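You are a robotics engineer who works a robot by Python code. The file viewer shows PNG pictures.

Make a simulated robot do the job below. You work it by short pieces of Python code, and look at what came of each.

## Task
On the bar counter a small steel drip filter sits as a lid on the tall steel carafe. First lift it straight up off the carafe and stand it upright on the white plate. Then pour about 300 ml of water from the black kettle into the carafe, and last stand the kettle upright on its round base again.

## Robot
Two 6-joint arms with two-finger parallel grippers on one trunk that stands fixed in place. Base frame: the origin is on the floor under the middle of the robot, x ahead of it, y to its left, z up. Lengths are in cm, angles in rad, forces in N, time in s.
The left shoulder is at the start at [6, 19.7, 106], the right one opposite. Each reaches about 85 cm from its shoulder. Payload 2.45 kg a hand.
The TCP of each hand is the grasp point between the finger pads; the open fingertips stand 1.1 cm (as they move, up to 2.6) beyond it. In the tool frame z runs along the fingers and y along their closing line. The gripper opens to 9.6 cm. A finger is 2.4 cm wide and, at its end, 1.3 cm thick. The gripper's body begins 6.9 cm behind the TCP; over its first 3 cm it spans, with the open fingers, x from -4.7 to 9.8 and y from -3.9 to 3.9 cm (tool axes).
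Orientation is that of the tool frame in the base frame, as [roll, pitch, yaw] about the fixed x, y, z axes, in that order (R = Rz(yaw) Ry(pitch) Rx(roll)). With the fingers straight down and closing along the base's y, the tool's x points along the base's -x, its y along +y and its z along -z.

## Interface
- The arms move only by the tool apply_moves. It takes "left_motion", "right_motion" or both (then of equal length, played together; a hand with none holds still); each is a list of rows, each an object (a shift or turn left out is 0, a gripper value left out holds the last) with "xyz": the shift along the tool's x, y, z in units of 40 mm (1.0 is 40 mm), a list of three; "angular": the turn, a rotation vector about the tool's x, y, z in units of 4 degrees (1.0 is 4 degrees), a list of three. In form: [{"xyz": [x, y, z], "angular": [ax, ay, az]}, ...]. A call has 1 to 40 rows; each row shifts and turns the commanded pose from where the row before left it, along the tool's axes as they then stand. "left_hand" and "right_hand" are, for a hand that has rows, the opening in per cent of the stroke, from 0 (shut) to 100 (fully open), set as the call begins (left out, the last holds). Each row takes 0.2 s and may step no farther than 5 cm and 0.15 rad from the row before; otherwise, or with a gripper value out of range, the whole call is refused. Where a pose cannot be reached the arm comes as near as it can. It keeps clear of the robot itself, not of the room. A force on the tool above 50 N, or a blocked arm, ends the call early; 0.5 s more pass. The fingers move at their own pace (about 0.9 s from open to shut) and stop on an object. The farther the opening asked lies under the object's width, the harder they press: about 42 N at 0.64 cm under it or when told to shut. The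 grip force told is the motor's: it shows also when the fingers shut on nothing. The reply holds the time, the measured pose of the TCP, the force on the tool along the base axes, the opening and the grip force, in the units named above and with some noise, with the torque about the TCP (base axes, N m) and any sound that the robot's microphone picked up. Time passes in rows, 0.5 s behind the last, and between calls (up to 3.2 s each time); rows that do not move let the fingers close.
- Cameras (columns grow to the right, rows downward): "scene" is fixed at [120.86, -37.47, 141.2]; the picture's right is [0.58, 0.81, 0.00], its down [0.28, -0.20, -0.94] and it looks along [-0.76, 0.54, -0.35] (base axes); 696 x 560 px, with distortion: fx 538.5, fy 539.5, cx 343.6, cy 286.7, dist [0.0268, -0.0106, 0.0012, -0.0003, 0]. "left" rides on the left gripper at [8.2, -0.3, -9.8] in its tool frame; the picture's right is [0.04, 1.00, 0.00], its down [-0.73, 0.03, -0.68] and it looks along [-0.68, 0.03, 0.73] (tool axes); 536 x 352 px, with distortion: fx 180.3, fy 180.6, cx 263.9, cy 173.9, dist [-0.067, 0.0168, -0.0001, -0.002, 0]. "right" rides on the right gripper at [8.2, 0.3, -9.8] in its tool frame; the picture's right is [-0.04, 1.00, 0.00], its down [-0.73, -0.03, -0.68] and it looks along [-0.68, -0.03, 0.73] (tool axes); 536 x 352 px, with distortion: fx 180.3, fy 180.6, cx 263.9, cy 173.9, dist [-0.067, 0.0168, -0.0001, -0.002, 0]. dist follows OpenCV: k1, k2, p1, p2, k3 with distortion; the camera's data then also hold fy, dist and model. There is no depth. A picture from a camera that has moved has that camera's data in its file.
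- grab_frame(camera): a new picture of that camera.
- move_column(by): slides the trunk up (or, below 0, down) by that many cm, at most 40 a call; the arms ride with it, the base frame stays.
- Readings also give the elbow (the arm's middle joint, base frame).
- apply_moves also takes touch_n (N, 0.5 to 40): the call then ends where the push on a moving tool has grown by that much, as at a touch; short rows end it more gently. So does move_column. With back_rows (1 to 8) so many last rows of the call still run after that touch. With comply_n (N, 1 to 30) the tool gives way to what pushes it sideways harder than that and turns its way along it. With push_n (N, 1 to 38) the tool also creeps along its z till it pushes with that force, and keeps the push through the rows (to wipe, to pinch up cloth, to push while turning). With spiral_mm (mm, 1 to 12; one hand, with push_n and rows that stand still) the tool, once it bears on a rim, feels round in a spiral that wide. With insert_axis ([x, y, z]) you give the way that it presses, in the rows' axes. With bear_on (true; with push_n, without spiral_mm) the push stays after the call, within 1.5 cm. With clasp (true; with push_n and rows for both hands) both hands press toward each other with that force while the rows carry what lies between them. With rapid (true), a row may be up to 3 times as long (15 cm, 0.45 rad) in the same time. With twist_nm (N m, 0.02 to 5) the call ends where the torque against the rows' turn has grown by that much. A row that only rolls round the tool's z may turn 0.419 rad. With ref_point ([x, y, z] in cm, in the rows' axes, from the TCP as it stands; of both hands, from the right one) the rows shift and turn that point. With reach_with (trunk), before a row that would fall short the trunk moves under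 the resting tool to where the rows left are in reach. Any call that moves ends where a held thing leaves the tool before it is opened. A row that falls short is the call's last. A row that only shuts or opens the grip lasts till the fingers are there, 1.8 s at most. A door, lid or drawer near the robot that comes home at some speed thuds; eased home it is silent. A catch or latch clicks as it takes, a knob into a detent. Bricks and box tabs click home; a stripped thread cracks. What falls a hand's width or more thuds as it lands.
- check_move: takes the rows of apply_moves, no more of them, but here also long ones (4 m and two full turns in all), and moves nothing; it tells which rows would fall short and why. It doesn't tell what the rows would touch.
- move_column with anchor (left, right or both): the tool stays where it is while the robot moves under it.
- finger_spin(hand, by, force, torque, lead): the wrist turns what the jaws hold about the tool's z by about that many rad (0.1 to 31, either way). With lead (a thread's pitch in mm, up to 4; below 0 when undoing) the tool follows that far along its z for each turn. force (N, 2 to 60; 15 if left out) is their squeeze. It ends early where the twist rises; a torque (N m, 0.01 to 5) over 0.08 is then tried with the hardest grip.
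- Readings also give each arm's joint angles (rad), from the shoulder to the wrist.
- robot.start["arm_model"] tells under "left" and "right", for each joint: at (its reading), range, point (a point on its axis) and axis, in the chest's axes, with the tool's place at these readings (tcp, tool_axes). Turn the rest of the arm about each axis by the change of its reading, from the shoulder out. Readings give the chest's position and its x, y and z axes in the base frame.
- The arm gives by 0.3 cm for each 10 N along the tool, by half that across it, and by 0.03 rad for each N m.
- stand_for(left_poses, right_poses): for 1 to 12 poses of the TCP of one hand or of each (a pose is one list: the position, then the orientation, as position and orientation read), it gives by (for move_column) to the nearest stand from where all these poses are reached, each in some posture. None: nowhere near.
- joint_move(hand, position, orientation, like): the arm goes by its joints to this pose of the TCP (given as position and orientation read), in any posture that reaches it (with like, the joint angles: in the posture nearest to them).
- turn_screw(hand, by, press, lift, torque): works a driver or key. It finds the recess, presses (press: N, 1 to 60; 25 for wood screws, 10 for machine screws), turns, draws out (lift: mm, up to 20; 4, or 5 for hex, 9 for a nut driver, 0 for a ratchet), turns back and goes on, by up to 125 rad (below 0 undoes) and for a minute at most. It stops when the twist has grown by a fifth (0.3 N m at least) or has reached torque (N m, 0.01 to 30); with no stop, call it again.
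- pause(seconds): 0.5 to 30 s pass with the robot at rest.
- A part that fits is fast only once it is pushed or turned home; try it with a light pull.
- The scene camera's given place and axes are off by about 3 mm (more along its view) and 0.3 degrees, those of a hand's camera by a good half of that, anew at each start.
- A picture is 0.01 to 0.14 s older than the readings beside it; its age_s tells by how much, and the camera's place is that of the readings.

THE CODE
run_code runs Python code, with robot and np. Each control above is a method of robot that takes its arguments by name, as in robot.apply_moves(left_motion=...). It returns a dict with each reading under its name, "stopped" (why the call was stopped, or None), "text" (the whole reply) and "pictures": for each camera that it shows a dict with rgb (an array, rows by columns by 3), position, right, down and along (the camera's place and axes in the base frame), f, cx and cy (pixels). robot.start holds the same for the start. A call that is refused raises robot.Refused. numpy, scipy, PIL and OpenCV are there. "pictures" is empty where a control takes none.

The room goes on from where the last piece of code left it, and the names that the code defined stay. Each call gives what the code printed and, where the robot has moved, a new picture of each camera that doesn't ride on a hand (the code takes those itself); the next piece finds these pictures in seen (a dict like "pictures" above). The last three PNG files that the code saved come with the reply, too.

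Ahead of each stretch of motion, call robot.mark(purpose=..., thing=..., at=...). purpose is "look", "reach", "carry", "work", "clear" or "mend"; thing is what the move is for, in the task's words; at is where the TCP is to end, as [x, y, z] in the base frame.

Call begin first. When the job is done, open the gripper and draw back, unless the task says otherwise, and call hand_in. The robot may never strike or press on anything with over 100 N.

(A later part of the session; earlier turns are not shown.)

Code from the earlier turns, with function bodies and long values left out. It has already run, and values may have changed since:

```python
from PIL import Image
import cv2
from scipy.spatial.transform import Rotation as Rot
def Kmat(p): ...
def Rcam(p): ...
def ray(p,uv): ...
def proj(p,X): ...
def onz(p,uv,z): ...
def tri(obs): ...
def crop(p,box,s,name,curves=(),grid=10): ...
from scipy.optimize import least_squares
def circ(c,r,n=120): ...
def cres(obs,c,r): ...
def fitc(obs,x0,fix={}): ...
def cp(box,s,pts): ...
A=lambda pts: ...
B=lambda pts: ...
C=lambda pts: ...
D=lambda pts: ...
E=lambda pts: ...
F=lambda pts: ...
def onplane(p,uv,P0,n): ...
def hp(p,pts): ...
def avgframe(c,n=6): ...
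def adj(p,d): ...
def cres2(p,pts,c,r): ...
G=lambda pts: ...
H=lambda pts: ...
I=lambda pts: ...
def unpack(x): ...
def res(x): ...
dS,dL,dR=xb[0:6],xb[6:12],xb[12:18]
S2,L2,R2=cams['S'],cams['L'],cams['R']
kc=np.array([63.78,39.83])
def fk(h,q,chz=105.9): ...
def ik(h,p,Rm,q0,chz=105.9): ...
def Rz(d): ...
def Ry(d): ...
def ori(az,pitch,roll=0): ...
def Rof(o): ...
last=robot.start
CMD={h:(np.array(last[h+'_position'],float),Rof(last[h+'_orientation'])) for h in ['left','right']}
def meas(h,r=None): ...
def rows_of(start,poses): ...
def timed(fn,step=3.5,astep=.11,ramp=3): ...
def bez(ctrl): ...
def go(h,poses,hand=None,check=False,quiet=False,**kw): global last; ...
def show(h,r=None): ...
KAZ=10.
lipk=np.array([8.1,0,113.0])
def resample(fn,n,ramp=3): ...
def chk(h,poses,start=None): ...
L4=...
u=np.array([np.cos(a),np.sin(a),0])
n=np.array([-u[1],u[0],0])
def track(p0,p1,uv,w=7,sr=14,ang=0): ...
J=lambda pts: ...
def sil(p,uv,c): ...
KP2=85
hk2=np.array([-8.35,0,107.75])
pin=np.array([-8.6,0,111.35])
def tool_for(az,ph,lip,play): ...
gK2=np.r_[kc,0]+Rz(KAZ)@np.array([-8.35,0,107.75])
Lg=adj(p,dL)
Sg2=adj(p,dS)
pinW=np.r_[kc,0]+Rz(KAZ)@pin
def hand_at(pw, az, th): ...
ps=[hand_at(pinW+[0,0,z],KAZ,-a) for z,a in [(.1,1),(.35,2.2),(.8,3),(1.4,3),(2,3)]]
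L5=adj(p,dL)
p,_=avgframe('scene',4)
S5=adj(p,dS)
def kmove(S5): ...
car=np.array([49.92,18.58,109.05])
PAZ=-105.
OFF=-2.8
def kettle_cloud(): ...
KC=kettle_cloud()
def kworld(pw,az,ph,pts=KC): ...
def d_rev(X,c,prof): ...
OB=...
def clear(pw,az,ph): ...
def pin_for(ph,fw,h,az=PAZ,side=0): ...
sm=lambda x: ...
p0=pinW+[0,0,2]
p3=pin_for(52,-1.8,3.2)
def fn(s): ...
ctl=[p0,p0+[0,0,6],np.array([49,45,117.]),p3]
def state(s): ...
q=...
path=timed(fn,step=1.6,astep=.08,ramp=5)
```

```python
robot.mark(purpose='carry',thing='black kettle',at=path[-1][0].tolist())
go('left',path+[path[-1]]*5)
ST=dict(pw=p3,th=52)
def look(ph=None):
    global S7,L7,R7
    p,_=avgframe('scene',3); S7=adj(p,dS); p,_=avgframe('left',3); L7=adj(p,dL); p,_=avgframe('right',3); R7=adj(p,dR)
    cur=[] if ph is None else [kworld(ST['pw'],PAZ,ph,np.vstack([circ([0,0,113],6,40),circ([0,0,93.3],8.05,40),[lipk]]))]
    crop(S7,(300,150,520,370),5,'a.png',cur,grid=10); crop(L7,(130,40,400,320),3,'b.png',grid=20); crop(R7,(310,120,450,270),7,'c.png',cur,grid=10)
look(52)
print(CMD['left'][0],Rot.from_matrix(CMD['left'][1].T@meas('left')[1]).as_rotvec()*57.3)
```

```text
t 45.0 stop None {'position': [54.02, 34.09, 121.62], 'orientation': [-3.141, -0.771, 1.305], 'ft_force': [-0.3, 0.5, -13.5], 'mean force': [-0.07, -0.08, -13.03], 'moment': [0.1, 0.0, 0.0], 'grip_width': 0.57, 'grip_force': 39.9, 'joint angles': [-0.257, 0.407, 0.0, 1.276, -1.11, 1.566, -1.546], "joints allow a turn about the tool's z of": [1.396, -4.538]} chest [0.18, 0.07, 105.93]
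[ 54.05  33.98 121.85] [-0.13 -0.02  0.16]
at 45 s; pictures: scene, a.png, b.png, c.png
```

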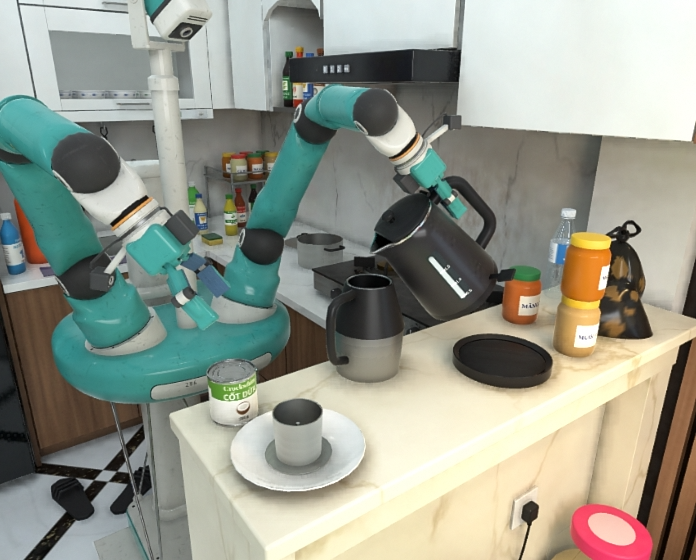

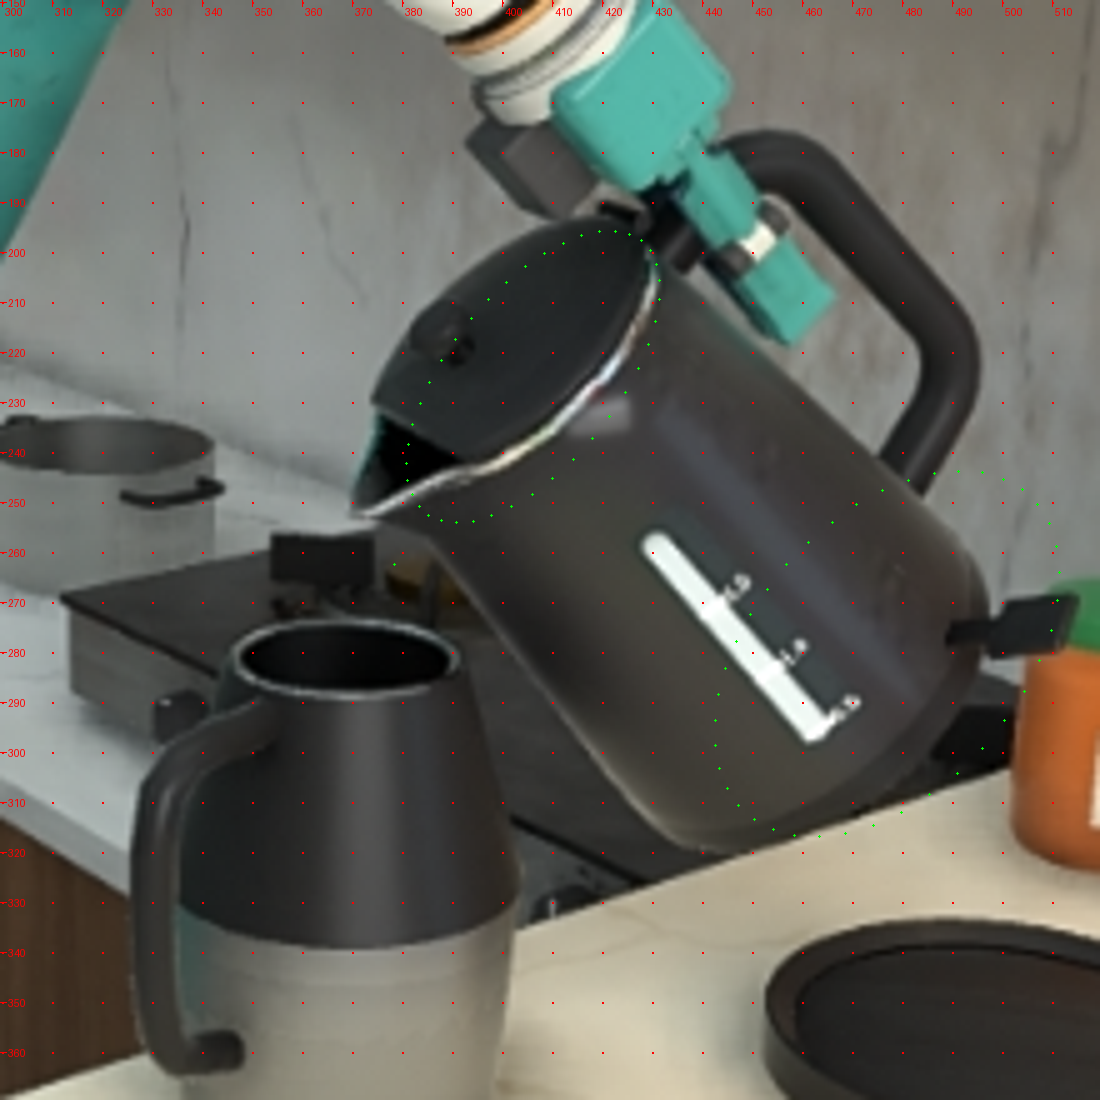

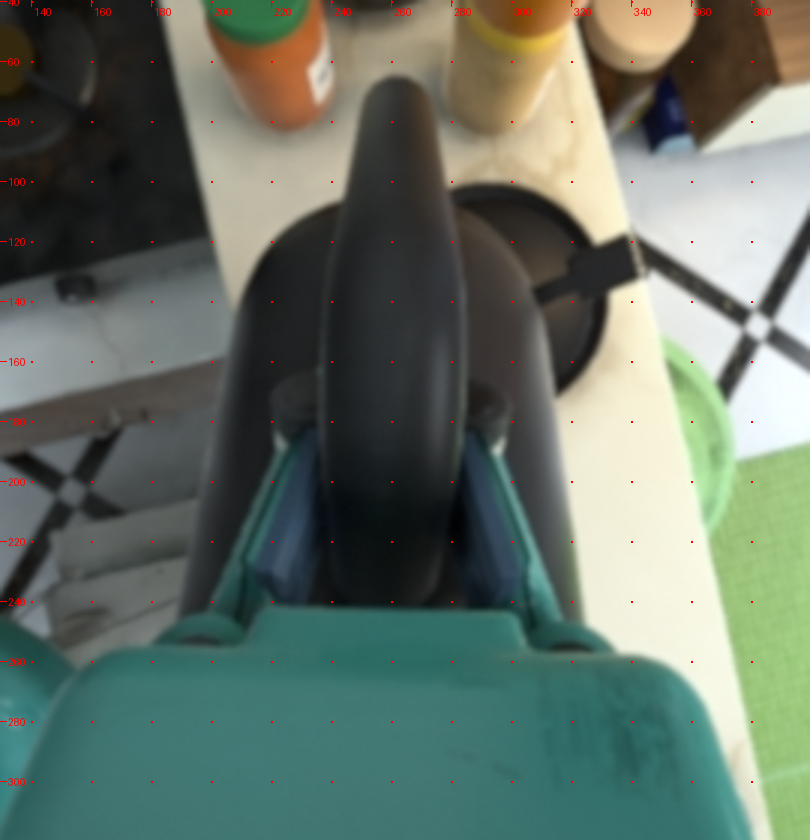

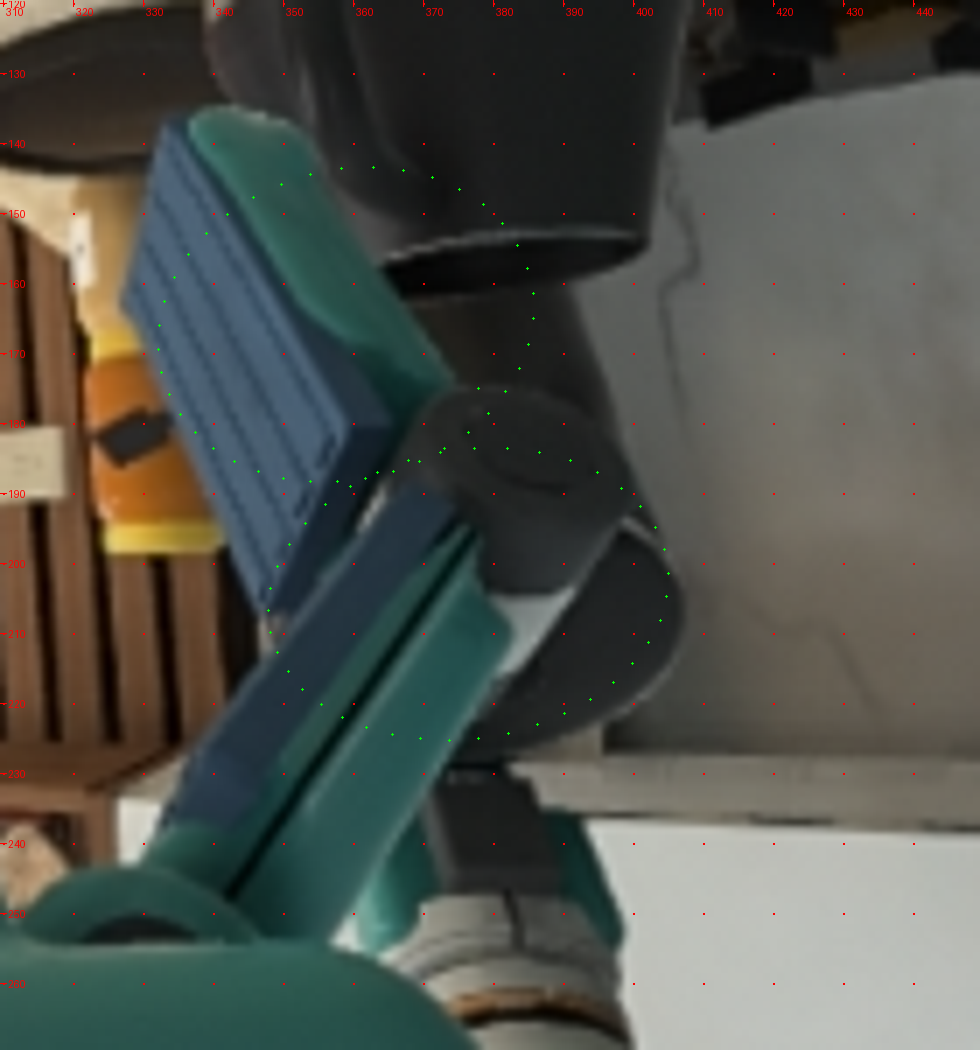

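```python
toK=lambda X:Rz(KAZ).T@(X-np.r_[kc,0])
X,e=tri([(L4,cp((170,40),5,[(761,223)])[0]),(L2,F([(768,275)])[0]),(Lg,cp((130,60),3,[(618,173)])[0])]); tabk=toK(X); print(tabk,e)
knobk=np.array([1.29,0,115.67]); lipk=np.array([8.05,0,113.0])
def fitk(obs,x0,free=(0,1,2,3,4,5)):
    def pose(x): 
        return ST['pw']+Rz(PAZ)@np.array([x[0],x[3],x[1]]), Rz(PAZ)@Ry(x[2])@Rot.from_rotvec(np.radians([x[4],0,x[5]])).as_matrix()
    def f(x):
        pw,Q=pose(x)
        return np.r_[np.concatenate([proj(p,pw+Q@(k-pin))[0]-uv for p,k,uv in obs]),x[0]/.6,x[1]/.6,x[3]/.2,x[4]/1.5,x[5]/1.5]
    s=least_squares(f,[0,0,x0,0,0,0]); pw,Q=pose(s.x)
    print('fit',s.x,'res',s.fun[:-5].round(1)); lip=Rz(PAZ).T@(pw+Q@(lipk-pin)-car); print('lip fw,side,h',lip,clear(pw,PAZ,s.x[2])); return s.x,lip
SA=lambda x,y:cp((300,150),5,[(x,y)])[0]; LB=lambda x,y:cp((130,40),3,[(x,y)])[0]; RC=lambda x,y:cp((310,120),7,[(x,y)])[0]
xk,lip=fitk([(S7,lipk,SA(351,515)),(S7,knobk,SA(432,332)),(S7,tabk,SA(1030,626)),(L7,tabk,LB(605,266)),(R7,tabk,RC(140,437))],42)
print(tri([(S7,SA(1030,626)),(L7,LB(605,266)),(R7,RC(140,437))]))
# water model
g=np.mgrid[-8:8:.2,-8:8:.2,93.7:113:.2].reshape(3,-1).T+.1
g=g[np.hypot(g[:,0],g[:,1])<7.95-(g[:,2]-94.5)*1.95/18.5-.3]
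for ph in range(50,88,3):
    w=(g-lipk)@Ry(ph).T; m=w[:,2]<0; print(ph,round(m.sum()*.008),end=' | ')
```

```text
[-5.6   9.76 95.64] [array([0.9, 0.1]), array([-0.3,  0.1]), array([-0.5, -0.2])]
fit [ 0.05 -0.1  43.74 -0.08 -0.76 -0.66] res [-0.3  1.   0.7 -0.8  1.  -0.7 -0.6  1.  -0.6  0.2]
lip fw,side,h [-0.16 -0.25  4.93] {'carafe': 1.9, 'jars': 12.4, 'green': 16.6, 'base': 6.1}
(array([ 64.66,  37.46, 110.64]), [array([ 0.7, -0.5]), array([-1.4,  0.9]), array([-0.4,  0. ])])
50 1521 | 53 1347 | 56 1168 | 59 996 | 62 833 | 65 681 | 68 539 | 71 412 | 74 299 | 77 199 | 80 117 | 83 53 | 86 12 |
at 45 s; pictures: none, as the robot has not moved
```

```python
LOG=[]
def tip(th,pw,n,still=0):
    s=np.linspace(0,1,n+1)[1:]; s=sm(s) if n>3 else s
    ps=[hand_at(ST['pw']+(pw-ST['pw'])*k,PAZ,ST['th']+(th-ST['th'])*k+OFF) for k in s]
    r=go('left',ps+[ps[-1]]*still,quiet=True); ST.update(pw=pw,th=th)
    M=np.array(r['left_moment'])@Rz(PAZ)[:,1]; F=r.get('left_mean force',r['left_ft_force'])
    LOG.append((r['time'],th,F[2],M)); print('t',r['time'],'th',round(th,1),'F',F,'now',r['left_ft_force'][2],'M',round(M,2),'w',r['left_grip_width'],r['stopped']); return r
def look(ph=None):
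    global S7,L7,R7
    p,_=avgframe('scene',3); S7=adj(p,dS); p,_=avgframe('left',2); L7=adj(p,dL); p,_=avgframe('right',2); R7=adj(p,dR)
    cur=[] if ph is None else [kworld(ST['pw'],PAZ,ph,np.vstack([circ([0,0,93.3],8.05,40),[lipk,knobk,tabk]]))]
    crop(S7,(300,150,540,370),5,'a.png',cur,grid=10); crop(L7,(130,40,400,320),3,'b.png',grid=20); crop(R7,(310,120,450,270),7,'c.png',cur,grid=10)
robot.mark(purpose='work',thing='pour water from the black kettle into the carafe',at=hand_at(pin_for(72,-1.6,2.5),PAZ,72+15)[0].tolist())
tip(65,pin_for(56.7,-2.3,3.0,side=.15),7,still=8)
look(56.7)
```

```text
t 48.0 th 65 F [0.11, 0.15, -13.17] now -12.5 M 0.13 w 0.57 None
at 48 s; pictures: scene, a.png, b.png, c.png
```

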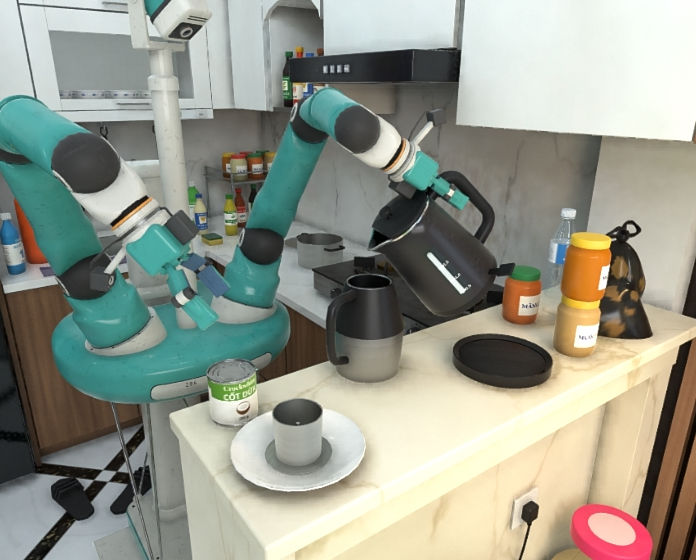

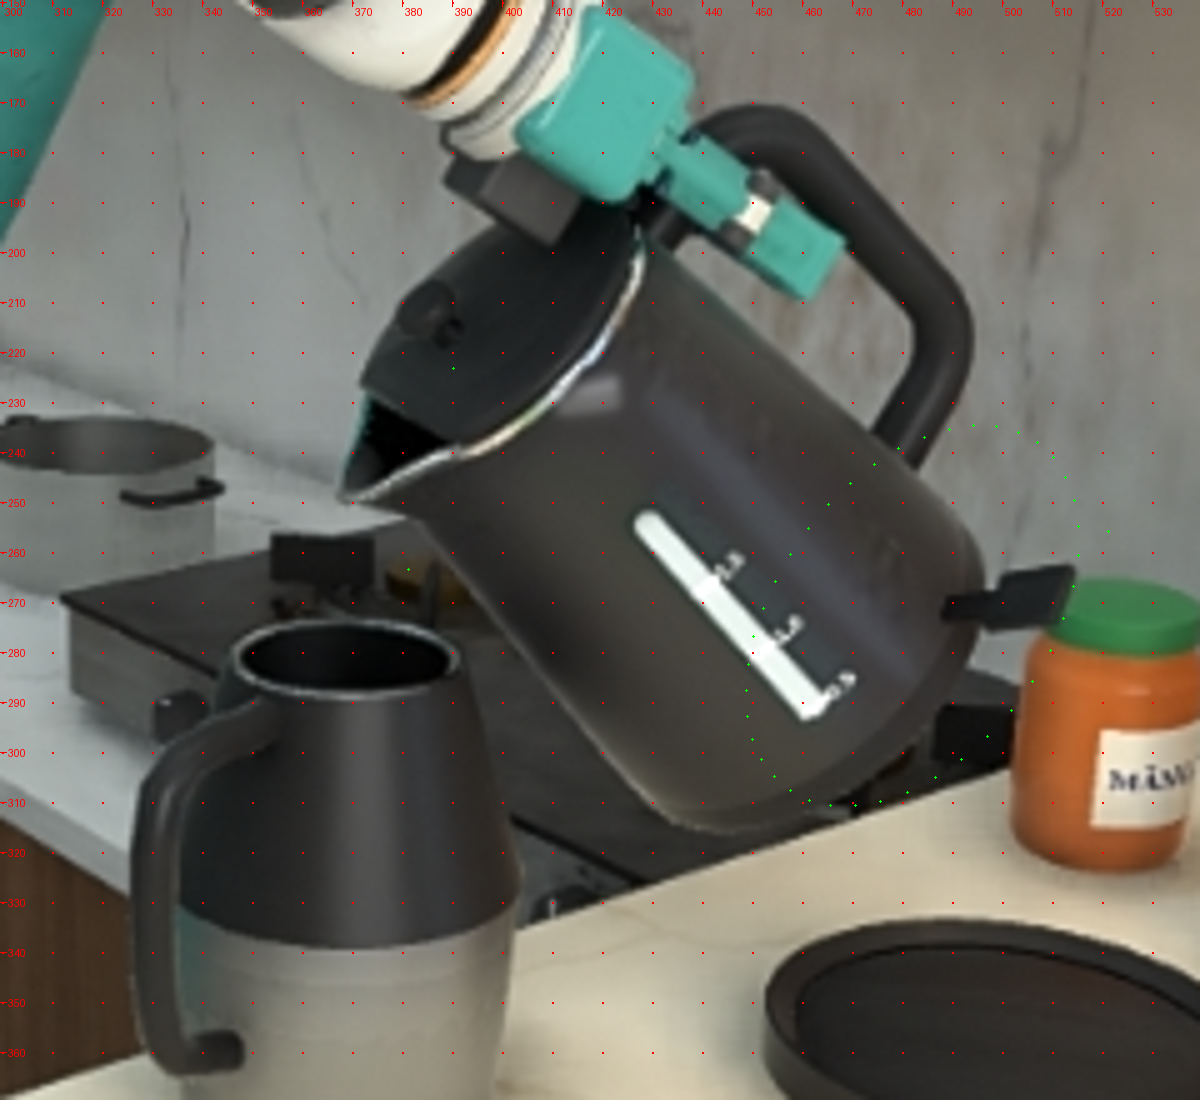

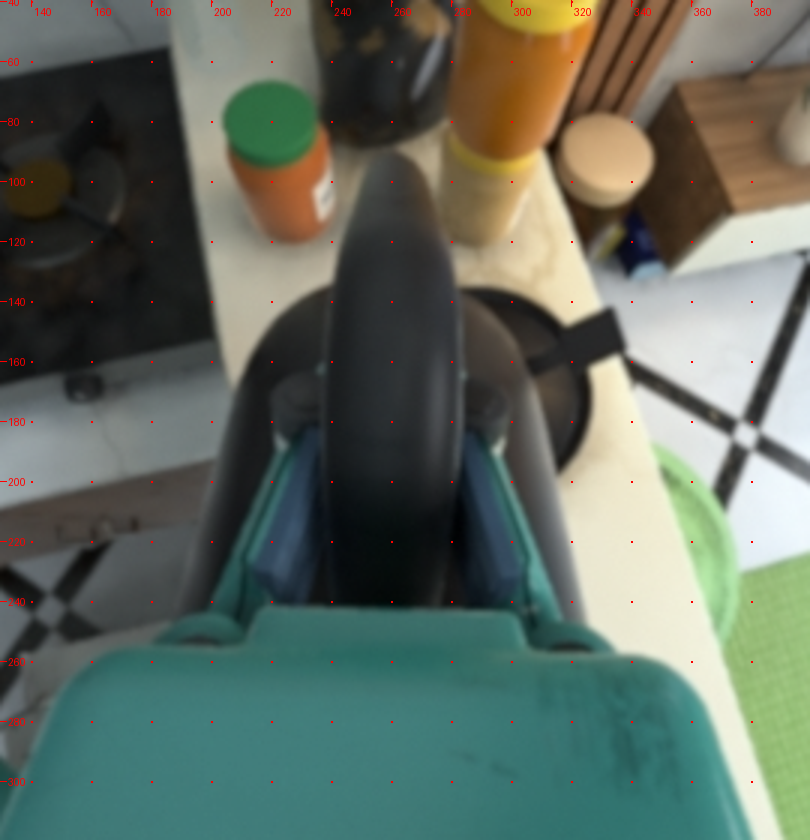

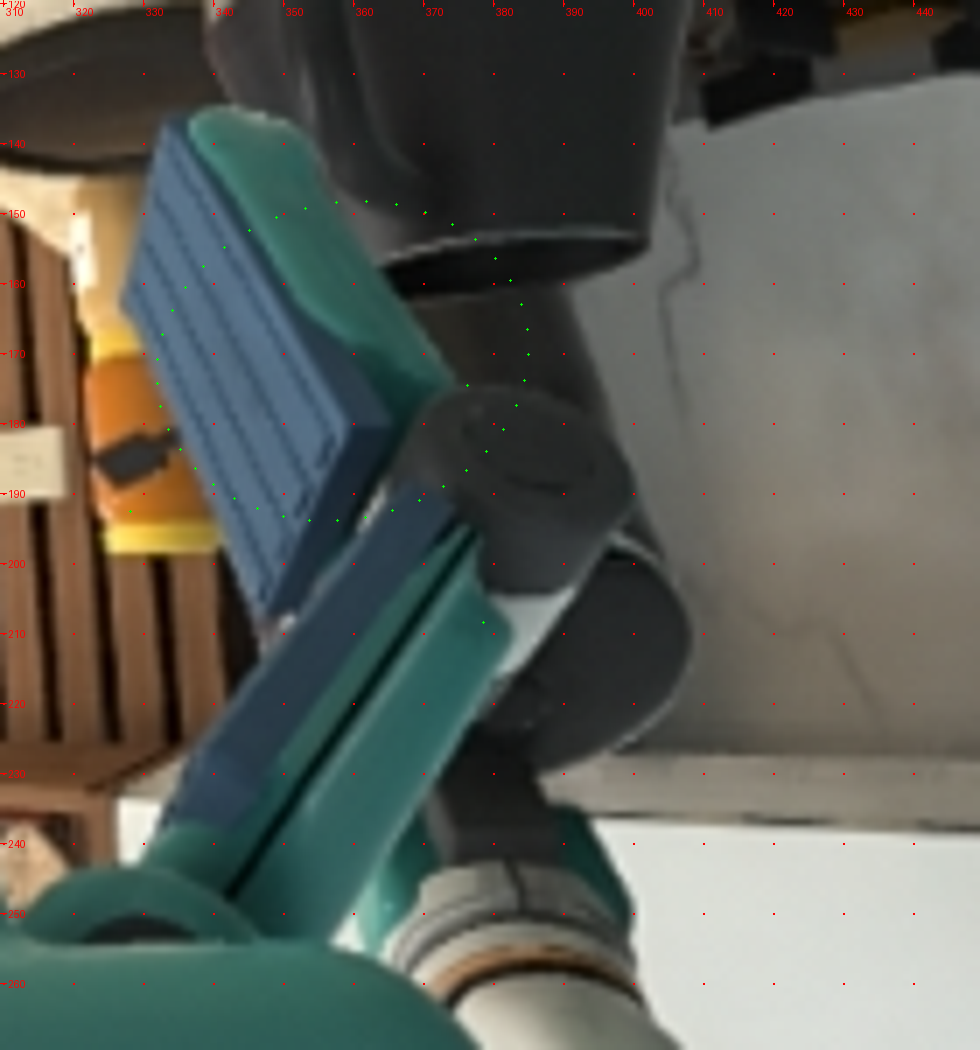

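```python
xk,lip=fitk([(S7,lipk,SA(337,498)),(S7,knobk,SA(422,308)),(S7,tabk,SA(1030,598)),(L7,tabk,LB(592,340)),(R7,tabk,RC(132,461))],44)
tip(77,pin_for(56.7,-2.3,3.0,side=.25),6,still=8)
look(56)
```

```text
fit [ 0.11  0.17 44.2  -0.06 -0.59 -0.35] res [ 0.3  0.5  0.2 -0.4  0.  -0.2  0.1  0.4  0.1 -0. ]
lip fw,side,h [0.38 0.   5.75] {'carafe': 2.0, 'jars': 13.1, 'green': 17.5, 'base': 7.1}
t 50.9 th 77 F [-0.02, -0.07, -13.13] now -13.2 M -0.16 w 0.57 None
at 51 s; pictures: scene, a.png, b.png, c.png
```

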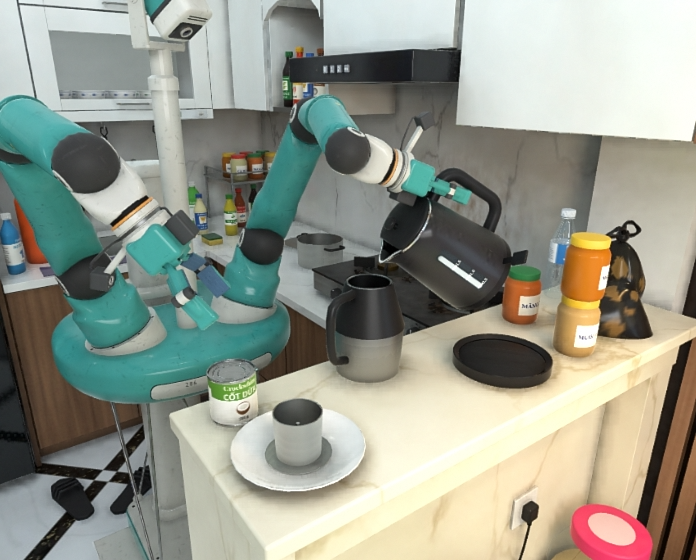

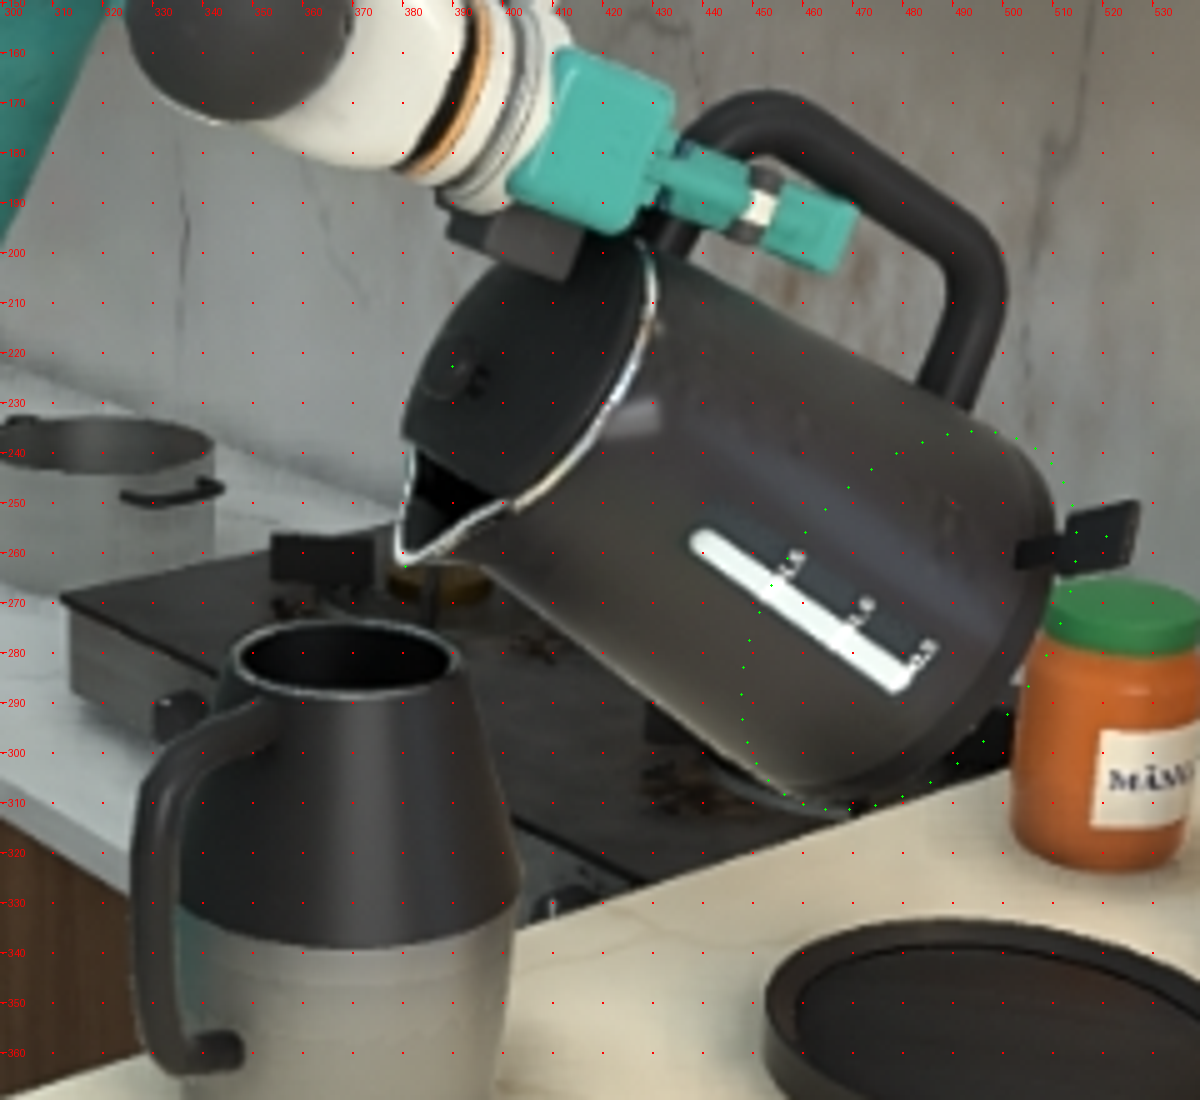

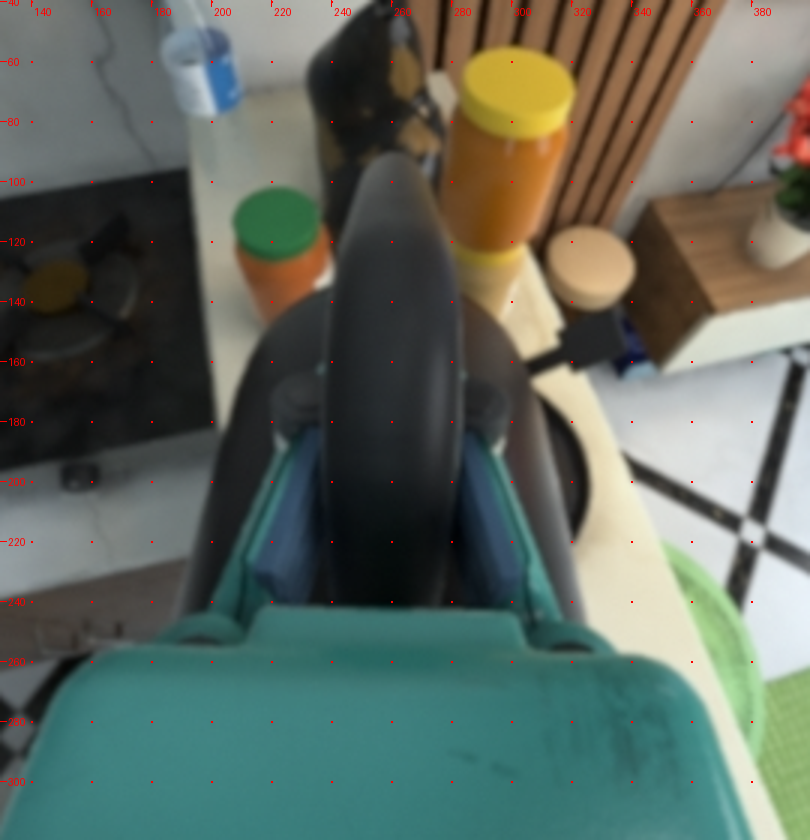

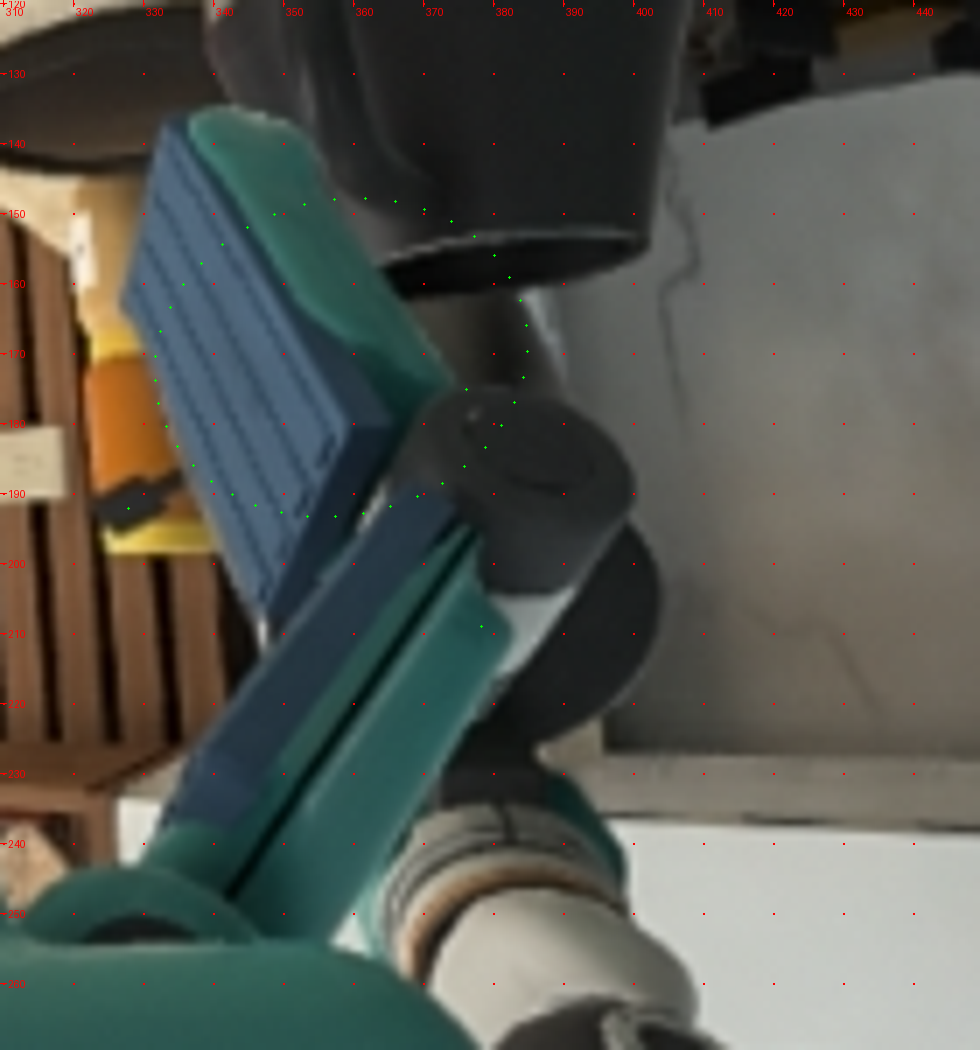

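```python
xk,lip=fitk([(S7,lipk,SA(402,561)),(S7,knobk,SA(448,368)),(S7,tabk,SA(1100,538)),(L7,tabk,LB(592,340)),(R7,tabk,RC(128,506))],56)
SL=20.8; W0=13.13
def to(ph,n,still,fw=-1.6,h=2.1): return tip(ph+SL,pin_for(ph,fw,h,side=.2),n,still)
def snap():
    p=robot.grab_frame(camera='scene')['pictures']['scene']; return p['rgb'][235:300,335:415]
frames=[]
ph=56.2
for d in [3,2,2,2,1.5,1.5,1.5]:
    ph+=d; r=to(ph,3,5); frames.append(snap())
    roi=frames[-1][40:50,28:48].astype(float); print('   roi',roi.mean().round(1),np.percentile(roi,97))
    if W0+r['left_mean force'][2]>.3 or (len(frames)>1 and np.abs(cv2.blur(roi-frames[0][40:50,28:48],(2,4))).max()>25): break
im=Image.fromarray(np.hstack(frames[-3:])); im.resize((im.width*6,im.height*6),Image.BICUBIC).save('a.png')
```

```text
fit [ 0.06  0.03 55.95 -0.05 -0.44 -0.53] res [-0.   0.7  0.3 -0.7  0.2 -0.1  0.2  0.3  0.6  0. ]
lip fw,side,h [-2.07  0.06  3.17] {'carafe': 3.0, 'jars': 10.7, 'green': 16.4, 'base': 6.8}
t 52.6 th 80.0 F [-0.09, 0.15, -13.16] now -13.2 M -0.23 w 0.57 None
   roi 13.1 48.179999999999836
t 54.3 th 82.0 F [0.02, 0.27, -12.89] now -12.6 M -0.26 w 0.57 None
   roi 13.4 50.41999999999962
t 56.0 th 84.0 F [0.05, -0.19, -13.42] now -13.0 M -0.35 w 0.57 None
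   roi 13.9 55.41999999999962
t 57.7 th 86.0 F [0.07, -0.03, -13.13] now -13.3 M -0.37 w 0.57 None
   roi 13.7 57.35999999999967
t 59.4 th 87.5 F [-0.24, -0.01, -12.93] now -13.4 M -0.42 w 0.57 None
   roi 13.7 54.29999999999973
t 61.1 th 89.0 F [0.35, 0.03, -12.89] now -14.0 M -0.42 w 0.57 None
   roi 14.2 57.41999999999962
t 62.8 th 90.5 F [0.11, -0.09, -13.12] now -13.8 M -0.48 w 0.57 None
   roi 13.8 56.179999999999836
at 63 s; pictures: scene, a.png
```

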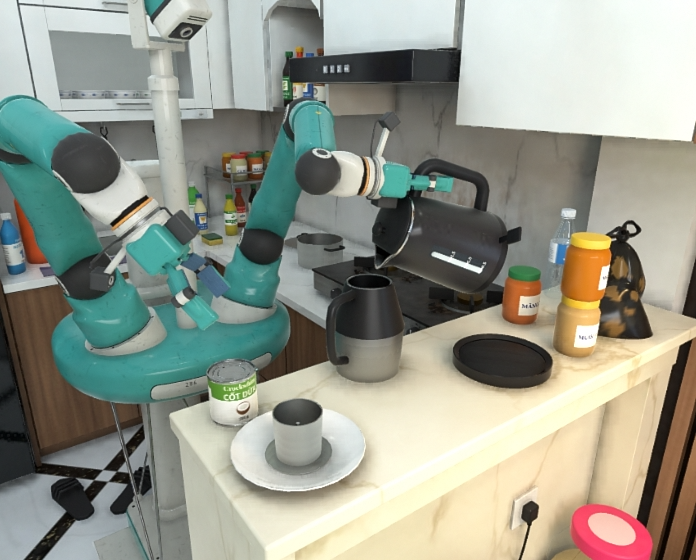

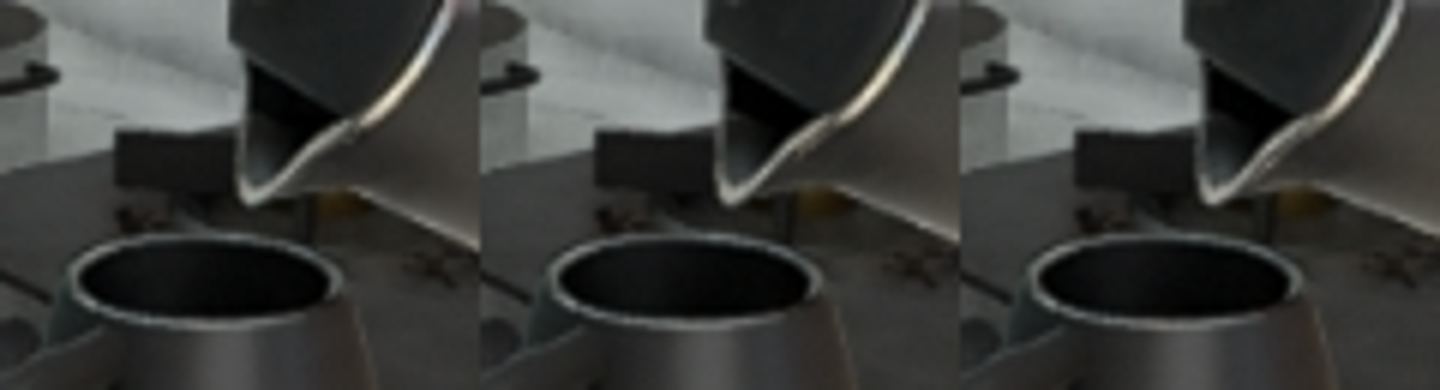

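```python
W0=13.09
for nm,lp_ in [('rim',[5.8,0,113]),('root',[6.0,0,110.4])]:
    print(nm,[(a_,round((((g-np.array(lp_))@Ry(a_).T)[:,2]<0).sum()*.008)) for a_ in range(66,97,3)])
t=chk('left',[hand_at(pin_for(a_,-1.6,2.1,side=.2),PAZ,a_+SL+OFF) for a_ in [72,75,78,81,84,87,90]]); print(t)
if chk('left',[hand_at(pin_for(a_,-1.6,2.1,side=.2),PAZ,a_+SL+OFF) for a_ in [72,75,78]]).startswith('every'):
  f0=frames[-1]
  for d in [1.5]*5:
    ph+=d; r=to(ph,3,5); frames.append(snap())
    roi=frames[-1][37:50,28:48].astype(float); ch=np.abs(cv2.blur(roi-f0[37:50,28:48],(2,4))).max(); print('   roi',ch)
    if W0+r['left_mean force'][2]>.4 or ch>20: break
im=Image.fromarray(np.hstack(frames[-3:])); im.resize((im.width*6,im.height*6),Image.BICUBIC).save('a.png')
```

```text
rim [(66, 1084), (69, 930), (72, 783), (75, 645), (78, 514), (81, 393), (84, 282), (87, 183), (90, 97), (93, 30), (96, 0)]
root [(66, 797), (69, 682), (72, 572), (75, 471), (78, 376), (81, 288), (84, 208), (87, 136), (90, 74), (93, 26), (96, 0)]
left hand would fall short: row 7 (row 7: joint 5 at its end (1 is at the shoulder); short by 0.6 cm and 0.035 rad; the last pose is in reach with the trunk moved by -5.0 cm; with reach_with the robot looks for a place from which the rows are in reach)
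t 64.6 th 92.0 F [-0.23, -0.26, -13.26] now -13.5 M -0.5 w 0.57 None
   roi 5.75
t 66.3 th 93.5 F [0.0, 0.14, -13.11] now -12.9 M -0.53 w 0.57 None
   roi 6.0
t 68.0 th 95.0 F [-0.01, -0.03, -13.01] now -13.8 M -0.56 w 0.57 None
   roi 92.0
at 68 s; pictures: scene, a.png
```

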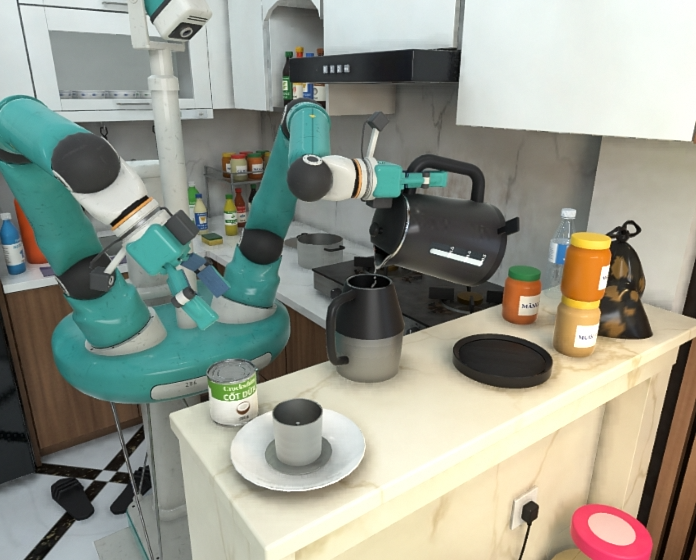

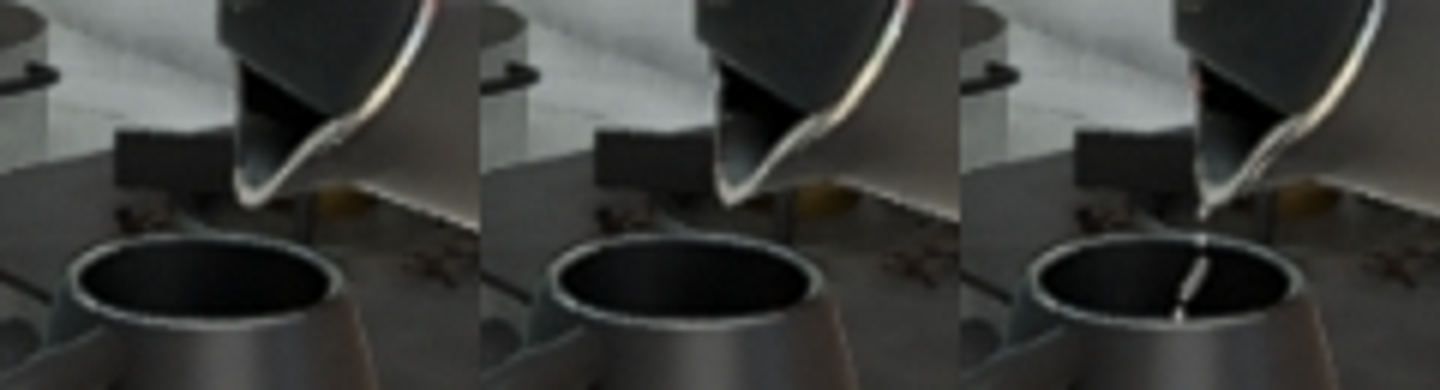

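```python
W0=13.10; V=[]; frames=[]
def est(t):
    a=np.array(V[-5:]); 
    if len(a)<3: return a[-1,1],0
    k=np.polyfit(a[:,0],a[:,1],1); return np.polyval(k,t),k[0]
vn=0; rate=0
for i in range(30):
    d=1.3 if vn<120 else (.9 if vn<220 else .5)
    if rate>35: d=0
    if vn>220 and rate>22: d=0
    ph=min(ph+d,87.5); r=to(ph,2,5); frames.append(snap())
    V.append((r['time']-.5,(W0+r['left_mean force'][2])/.00981))
    vn,rate=est(r['time']); print('   ph',round(ph,1),'ml',round(V[-1][1]),'est',round(vn),'rate',round(rate))
    if r['stopped'] or vn+rate*1.1>=300: break
ph-=8; to(ph,4,15); frames.append(snap()); print('poured',(W0+last['left_mean force'][2])/.00981)
fr=frames[-12:]; fr+= [fr[-1]]*(-len(fr)%4)
im=Image.fromarray(np.vstack([np.hstack(fr[i:i+4]) for i in range(0,len(fr),4)])); im.resize((im.width*4,im.height*4),Image.BICUBIC).save('a.png')
```

```text
t 72.7 th 96.3 F [-0.07, -0.28, -12.93] now -12.6 M -0.61 w 0.57 None
   ph 75.5 ml 17 est 17 rate 0
t 74.4 th 97.6 F [-0.17, -0.24, -12.75] now -11.4 M -0.64 w 0.57 None
   ph 76.8 ml 36 est 36 rate 0
t 75.9 th 98.9 F [0.08, 0.07, -12.61] now -12.8 M -0.64 w 0.57 None
   ph 78.1 ml 50 est 55 rate 10
t 77.4 th 100.2 F [-0.06, 0.01, -12.53] now -12.3 M -0.66 w 0.57 None
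   ph 79.4 ml 58 est 65 rate 9
t 78.9 th 101.5 F [0.1, 0.14, -12.02] now -12.3 M -0.66 w 0.57 None
   ph 80.7 ml 110 est 102 rate 13
t 80.4 th 102.8 F [0.07, -0.08, -11.42] now -12.0 M -0.64 w 0.57 None
   ph 82.0 ml 171 est 162 rate 22
t 81.9 th 103.7 F [0.14, 0.26, -11.4] now -11.4 M -0.63 w 0.57 None
   ph 82.9 ml 173 est 197 rate 24
t 83.4 th 104.6 F [0.0, -0.1, -11.15] now -12.1 M -0.65 w 0.57 None
   ph 83.8 ml 199 est 223 rate 23
t 84.9 th 104.6 F [-0.07, 0.06, -11.2] now -10.9 M -0.62 w 0.57 None
   ph 83.8 ml 194 est 215 rate 13
t 86.4 th 105.5 F [0.25, 0.14, -10.75] now -10.6 M -0.66 w 0.57 None
   ph 84.7 ml 240 est 232 rate 10
t 87.9 th 106.0 F [0.23, -0.3, -10.69] now -10.3 M -0.68 w 0.57 None
   ph 85.2 ml 246 est 253 rate 12
t 89.4 th 106.5 F [0.3, 0.01, -10.45] now -10.8 M -0.62 w 0.57 None
   ph 85.7 ml 270 est 275 rate 13
t 90.9 th 107.0 F [0.16, -0.07, -10.26] now -9.8 M -0.65 w 0.57 None
   ph 86.2 ml 290 est 300 rate 15
t 94.8 th 99.0 F [-0.08, 0.14, -10.47] now -10.2 M -0.58 w 0.57 None
poured 268.0937818552497
at 95 s; pictures: scene, a.png
```

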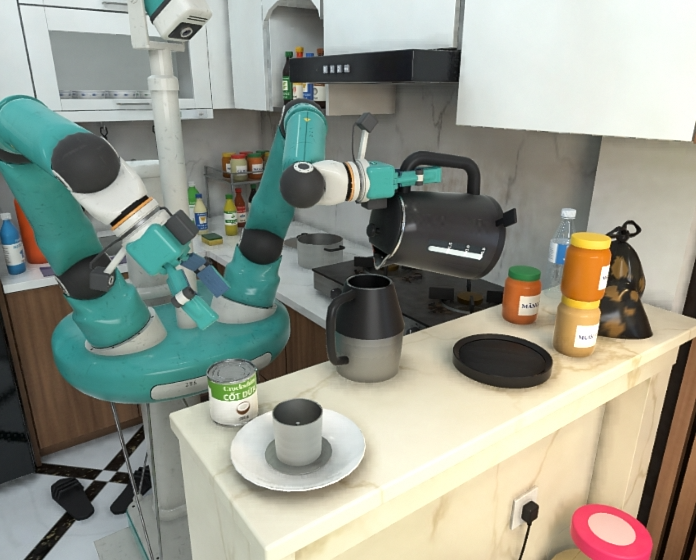

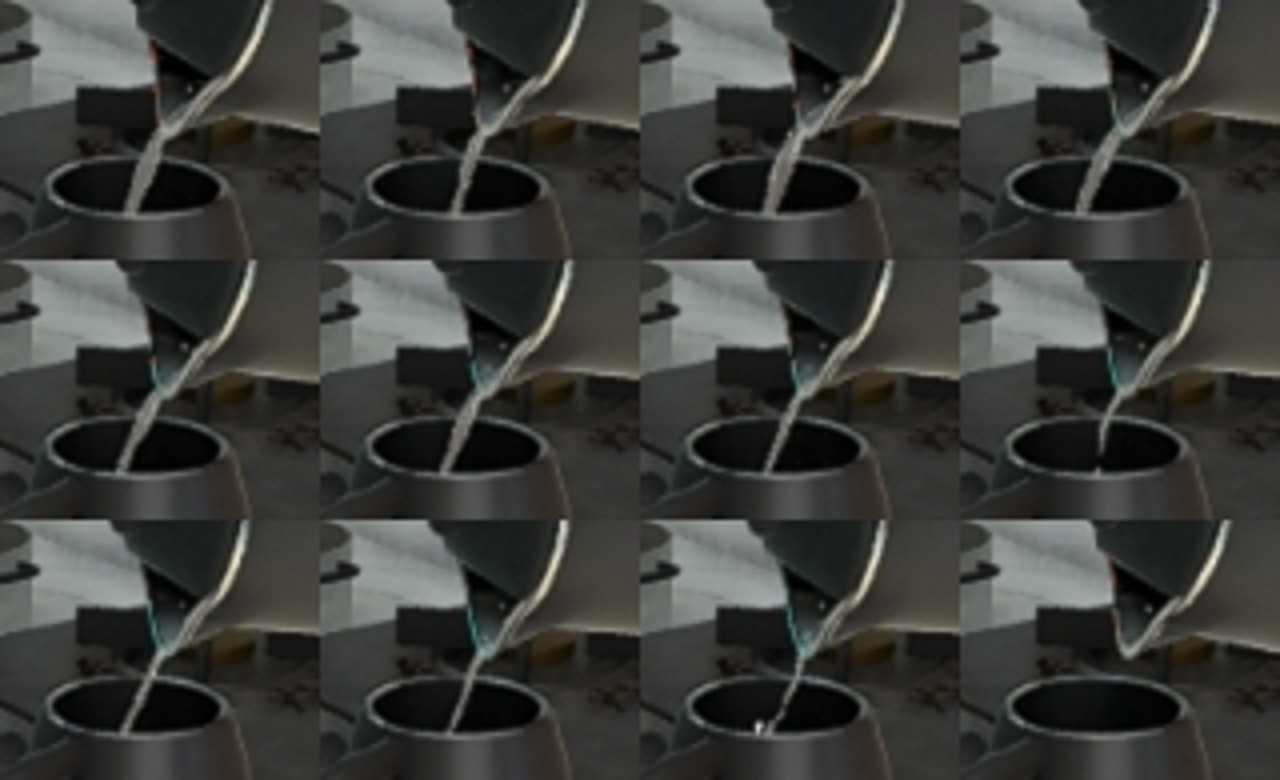

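```python
r=robot.pause(seconds=8); last=r; print(r['left_mean force'],r.get('right_mean force'),(W0+r['left_mean force'][2])/.00981); show('left')
print([l for l in r['text'].split('\n') if 'mean' in l or 'sound' in l])
```

```text
[-0.05, -0.03, -10.34] [-0.01, 0.1, 0.03] 281.34556574923545
t 102.8 stop None {'position': [52.71, 28.48, 127.19], 'orientation': [0.028, -1.545, -1.857], 'ft_force': [-0.5, -0.2, -11.5], 'mean force': [-0.05, -0.03, -10.34], 'moment': [-0.51, 0.11, -0.02], 'grip_width': 0.57, 'grip_force': 39.8, 'joint angles': [-0.438, 0.499, 0.0, 1.642, -1.803, 1.892, -1.161]} chest [0.16, 0.06, 105.93]
['left_mean force: [-0.05, -0.03, -10.34]', 'right_mean force: [-0.01, 0.1, 0.03]']
at 103 s; pictures: scene
```

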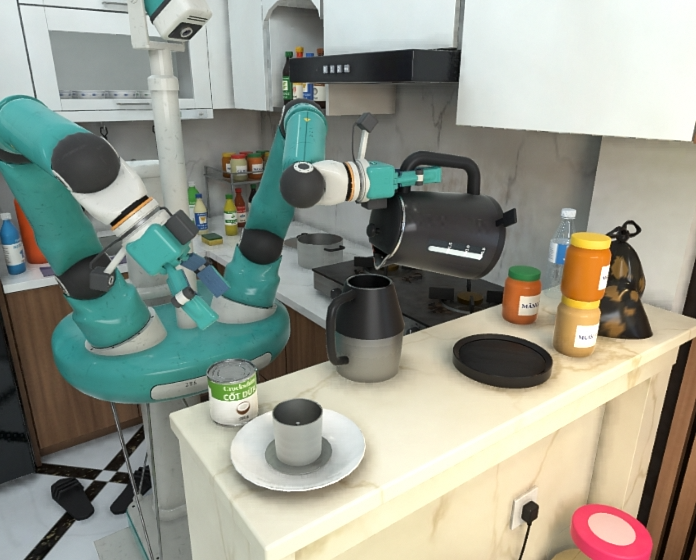

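```python
frames=[]
to(87.0,9,11,fw=-1.8); frames.append(snap())
to(62,14,14,fw=-2.0,h=2.8); ph=62; frames.append(snap()); print('poured',(W0+last['left_mean force'][2])/.00981)
im=Image.fromarray(np.hstack(frames)); im.resize((im.width*6,im.height*6),Image.BICUBIC).save('a.png')
```

```text
t 106.9 th 107.8 F [-0.11, 0.06, -10.27] now -10.8 M -0.65 w 0.57 None
t 112.6 th 82.8 F [-0.09, 0.12, -10.01] now -10.8 M -0.27 w 0.57 None
poured 314.9847094801223
at 113 s; pictures: scene, a.png
```

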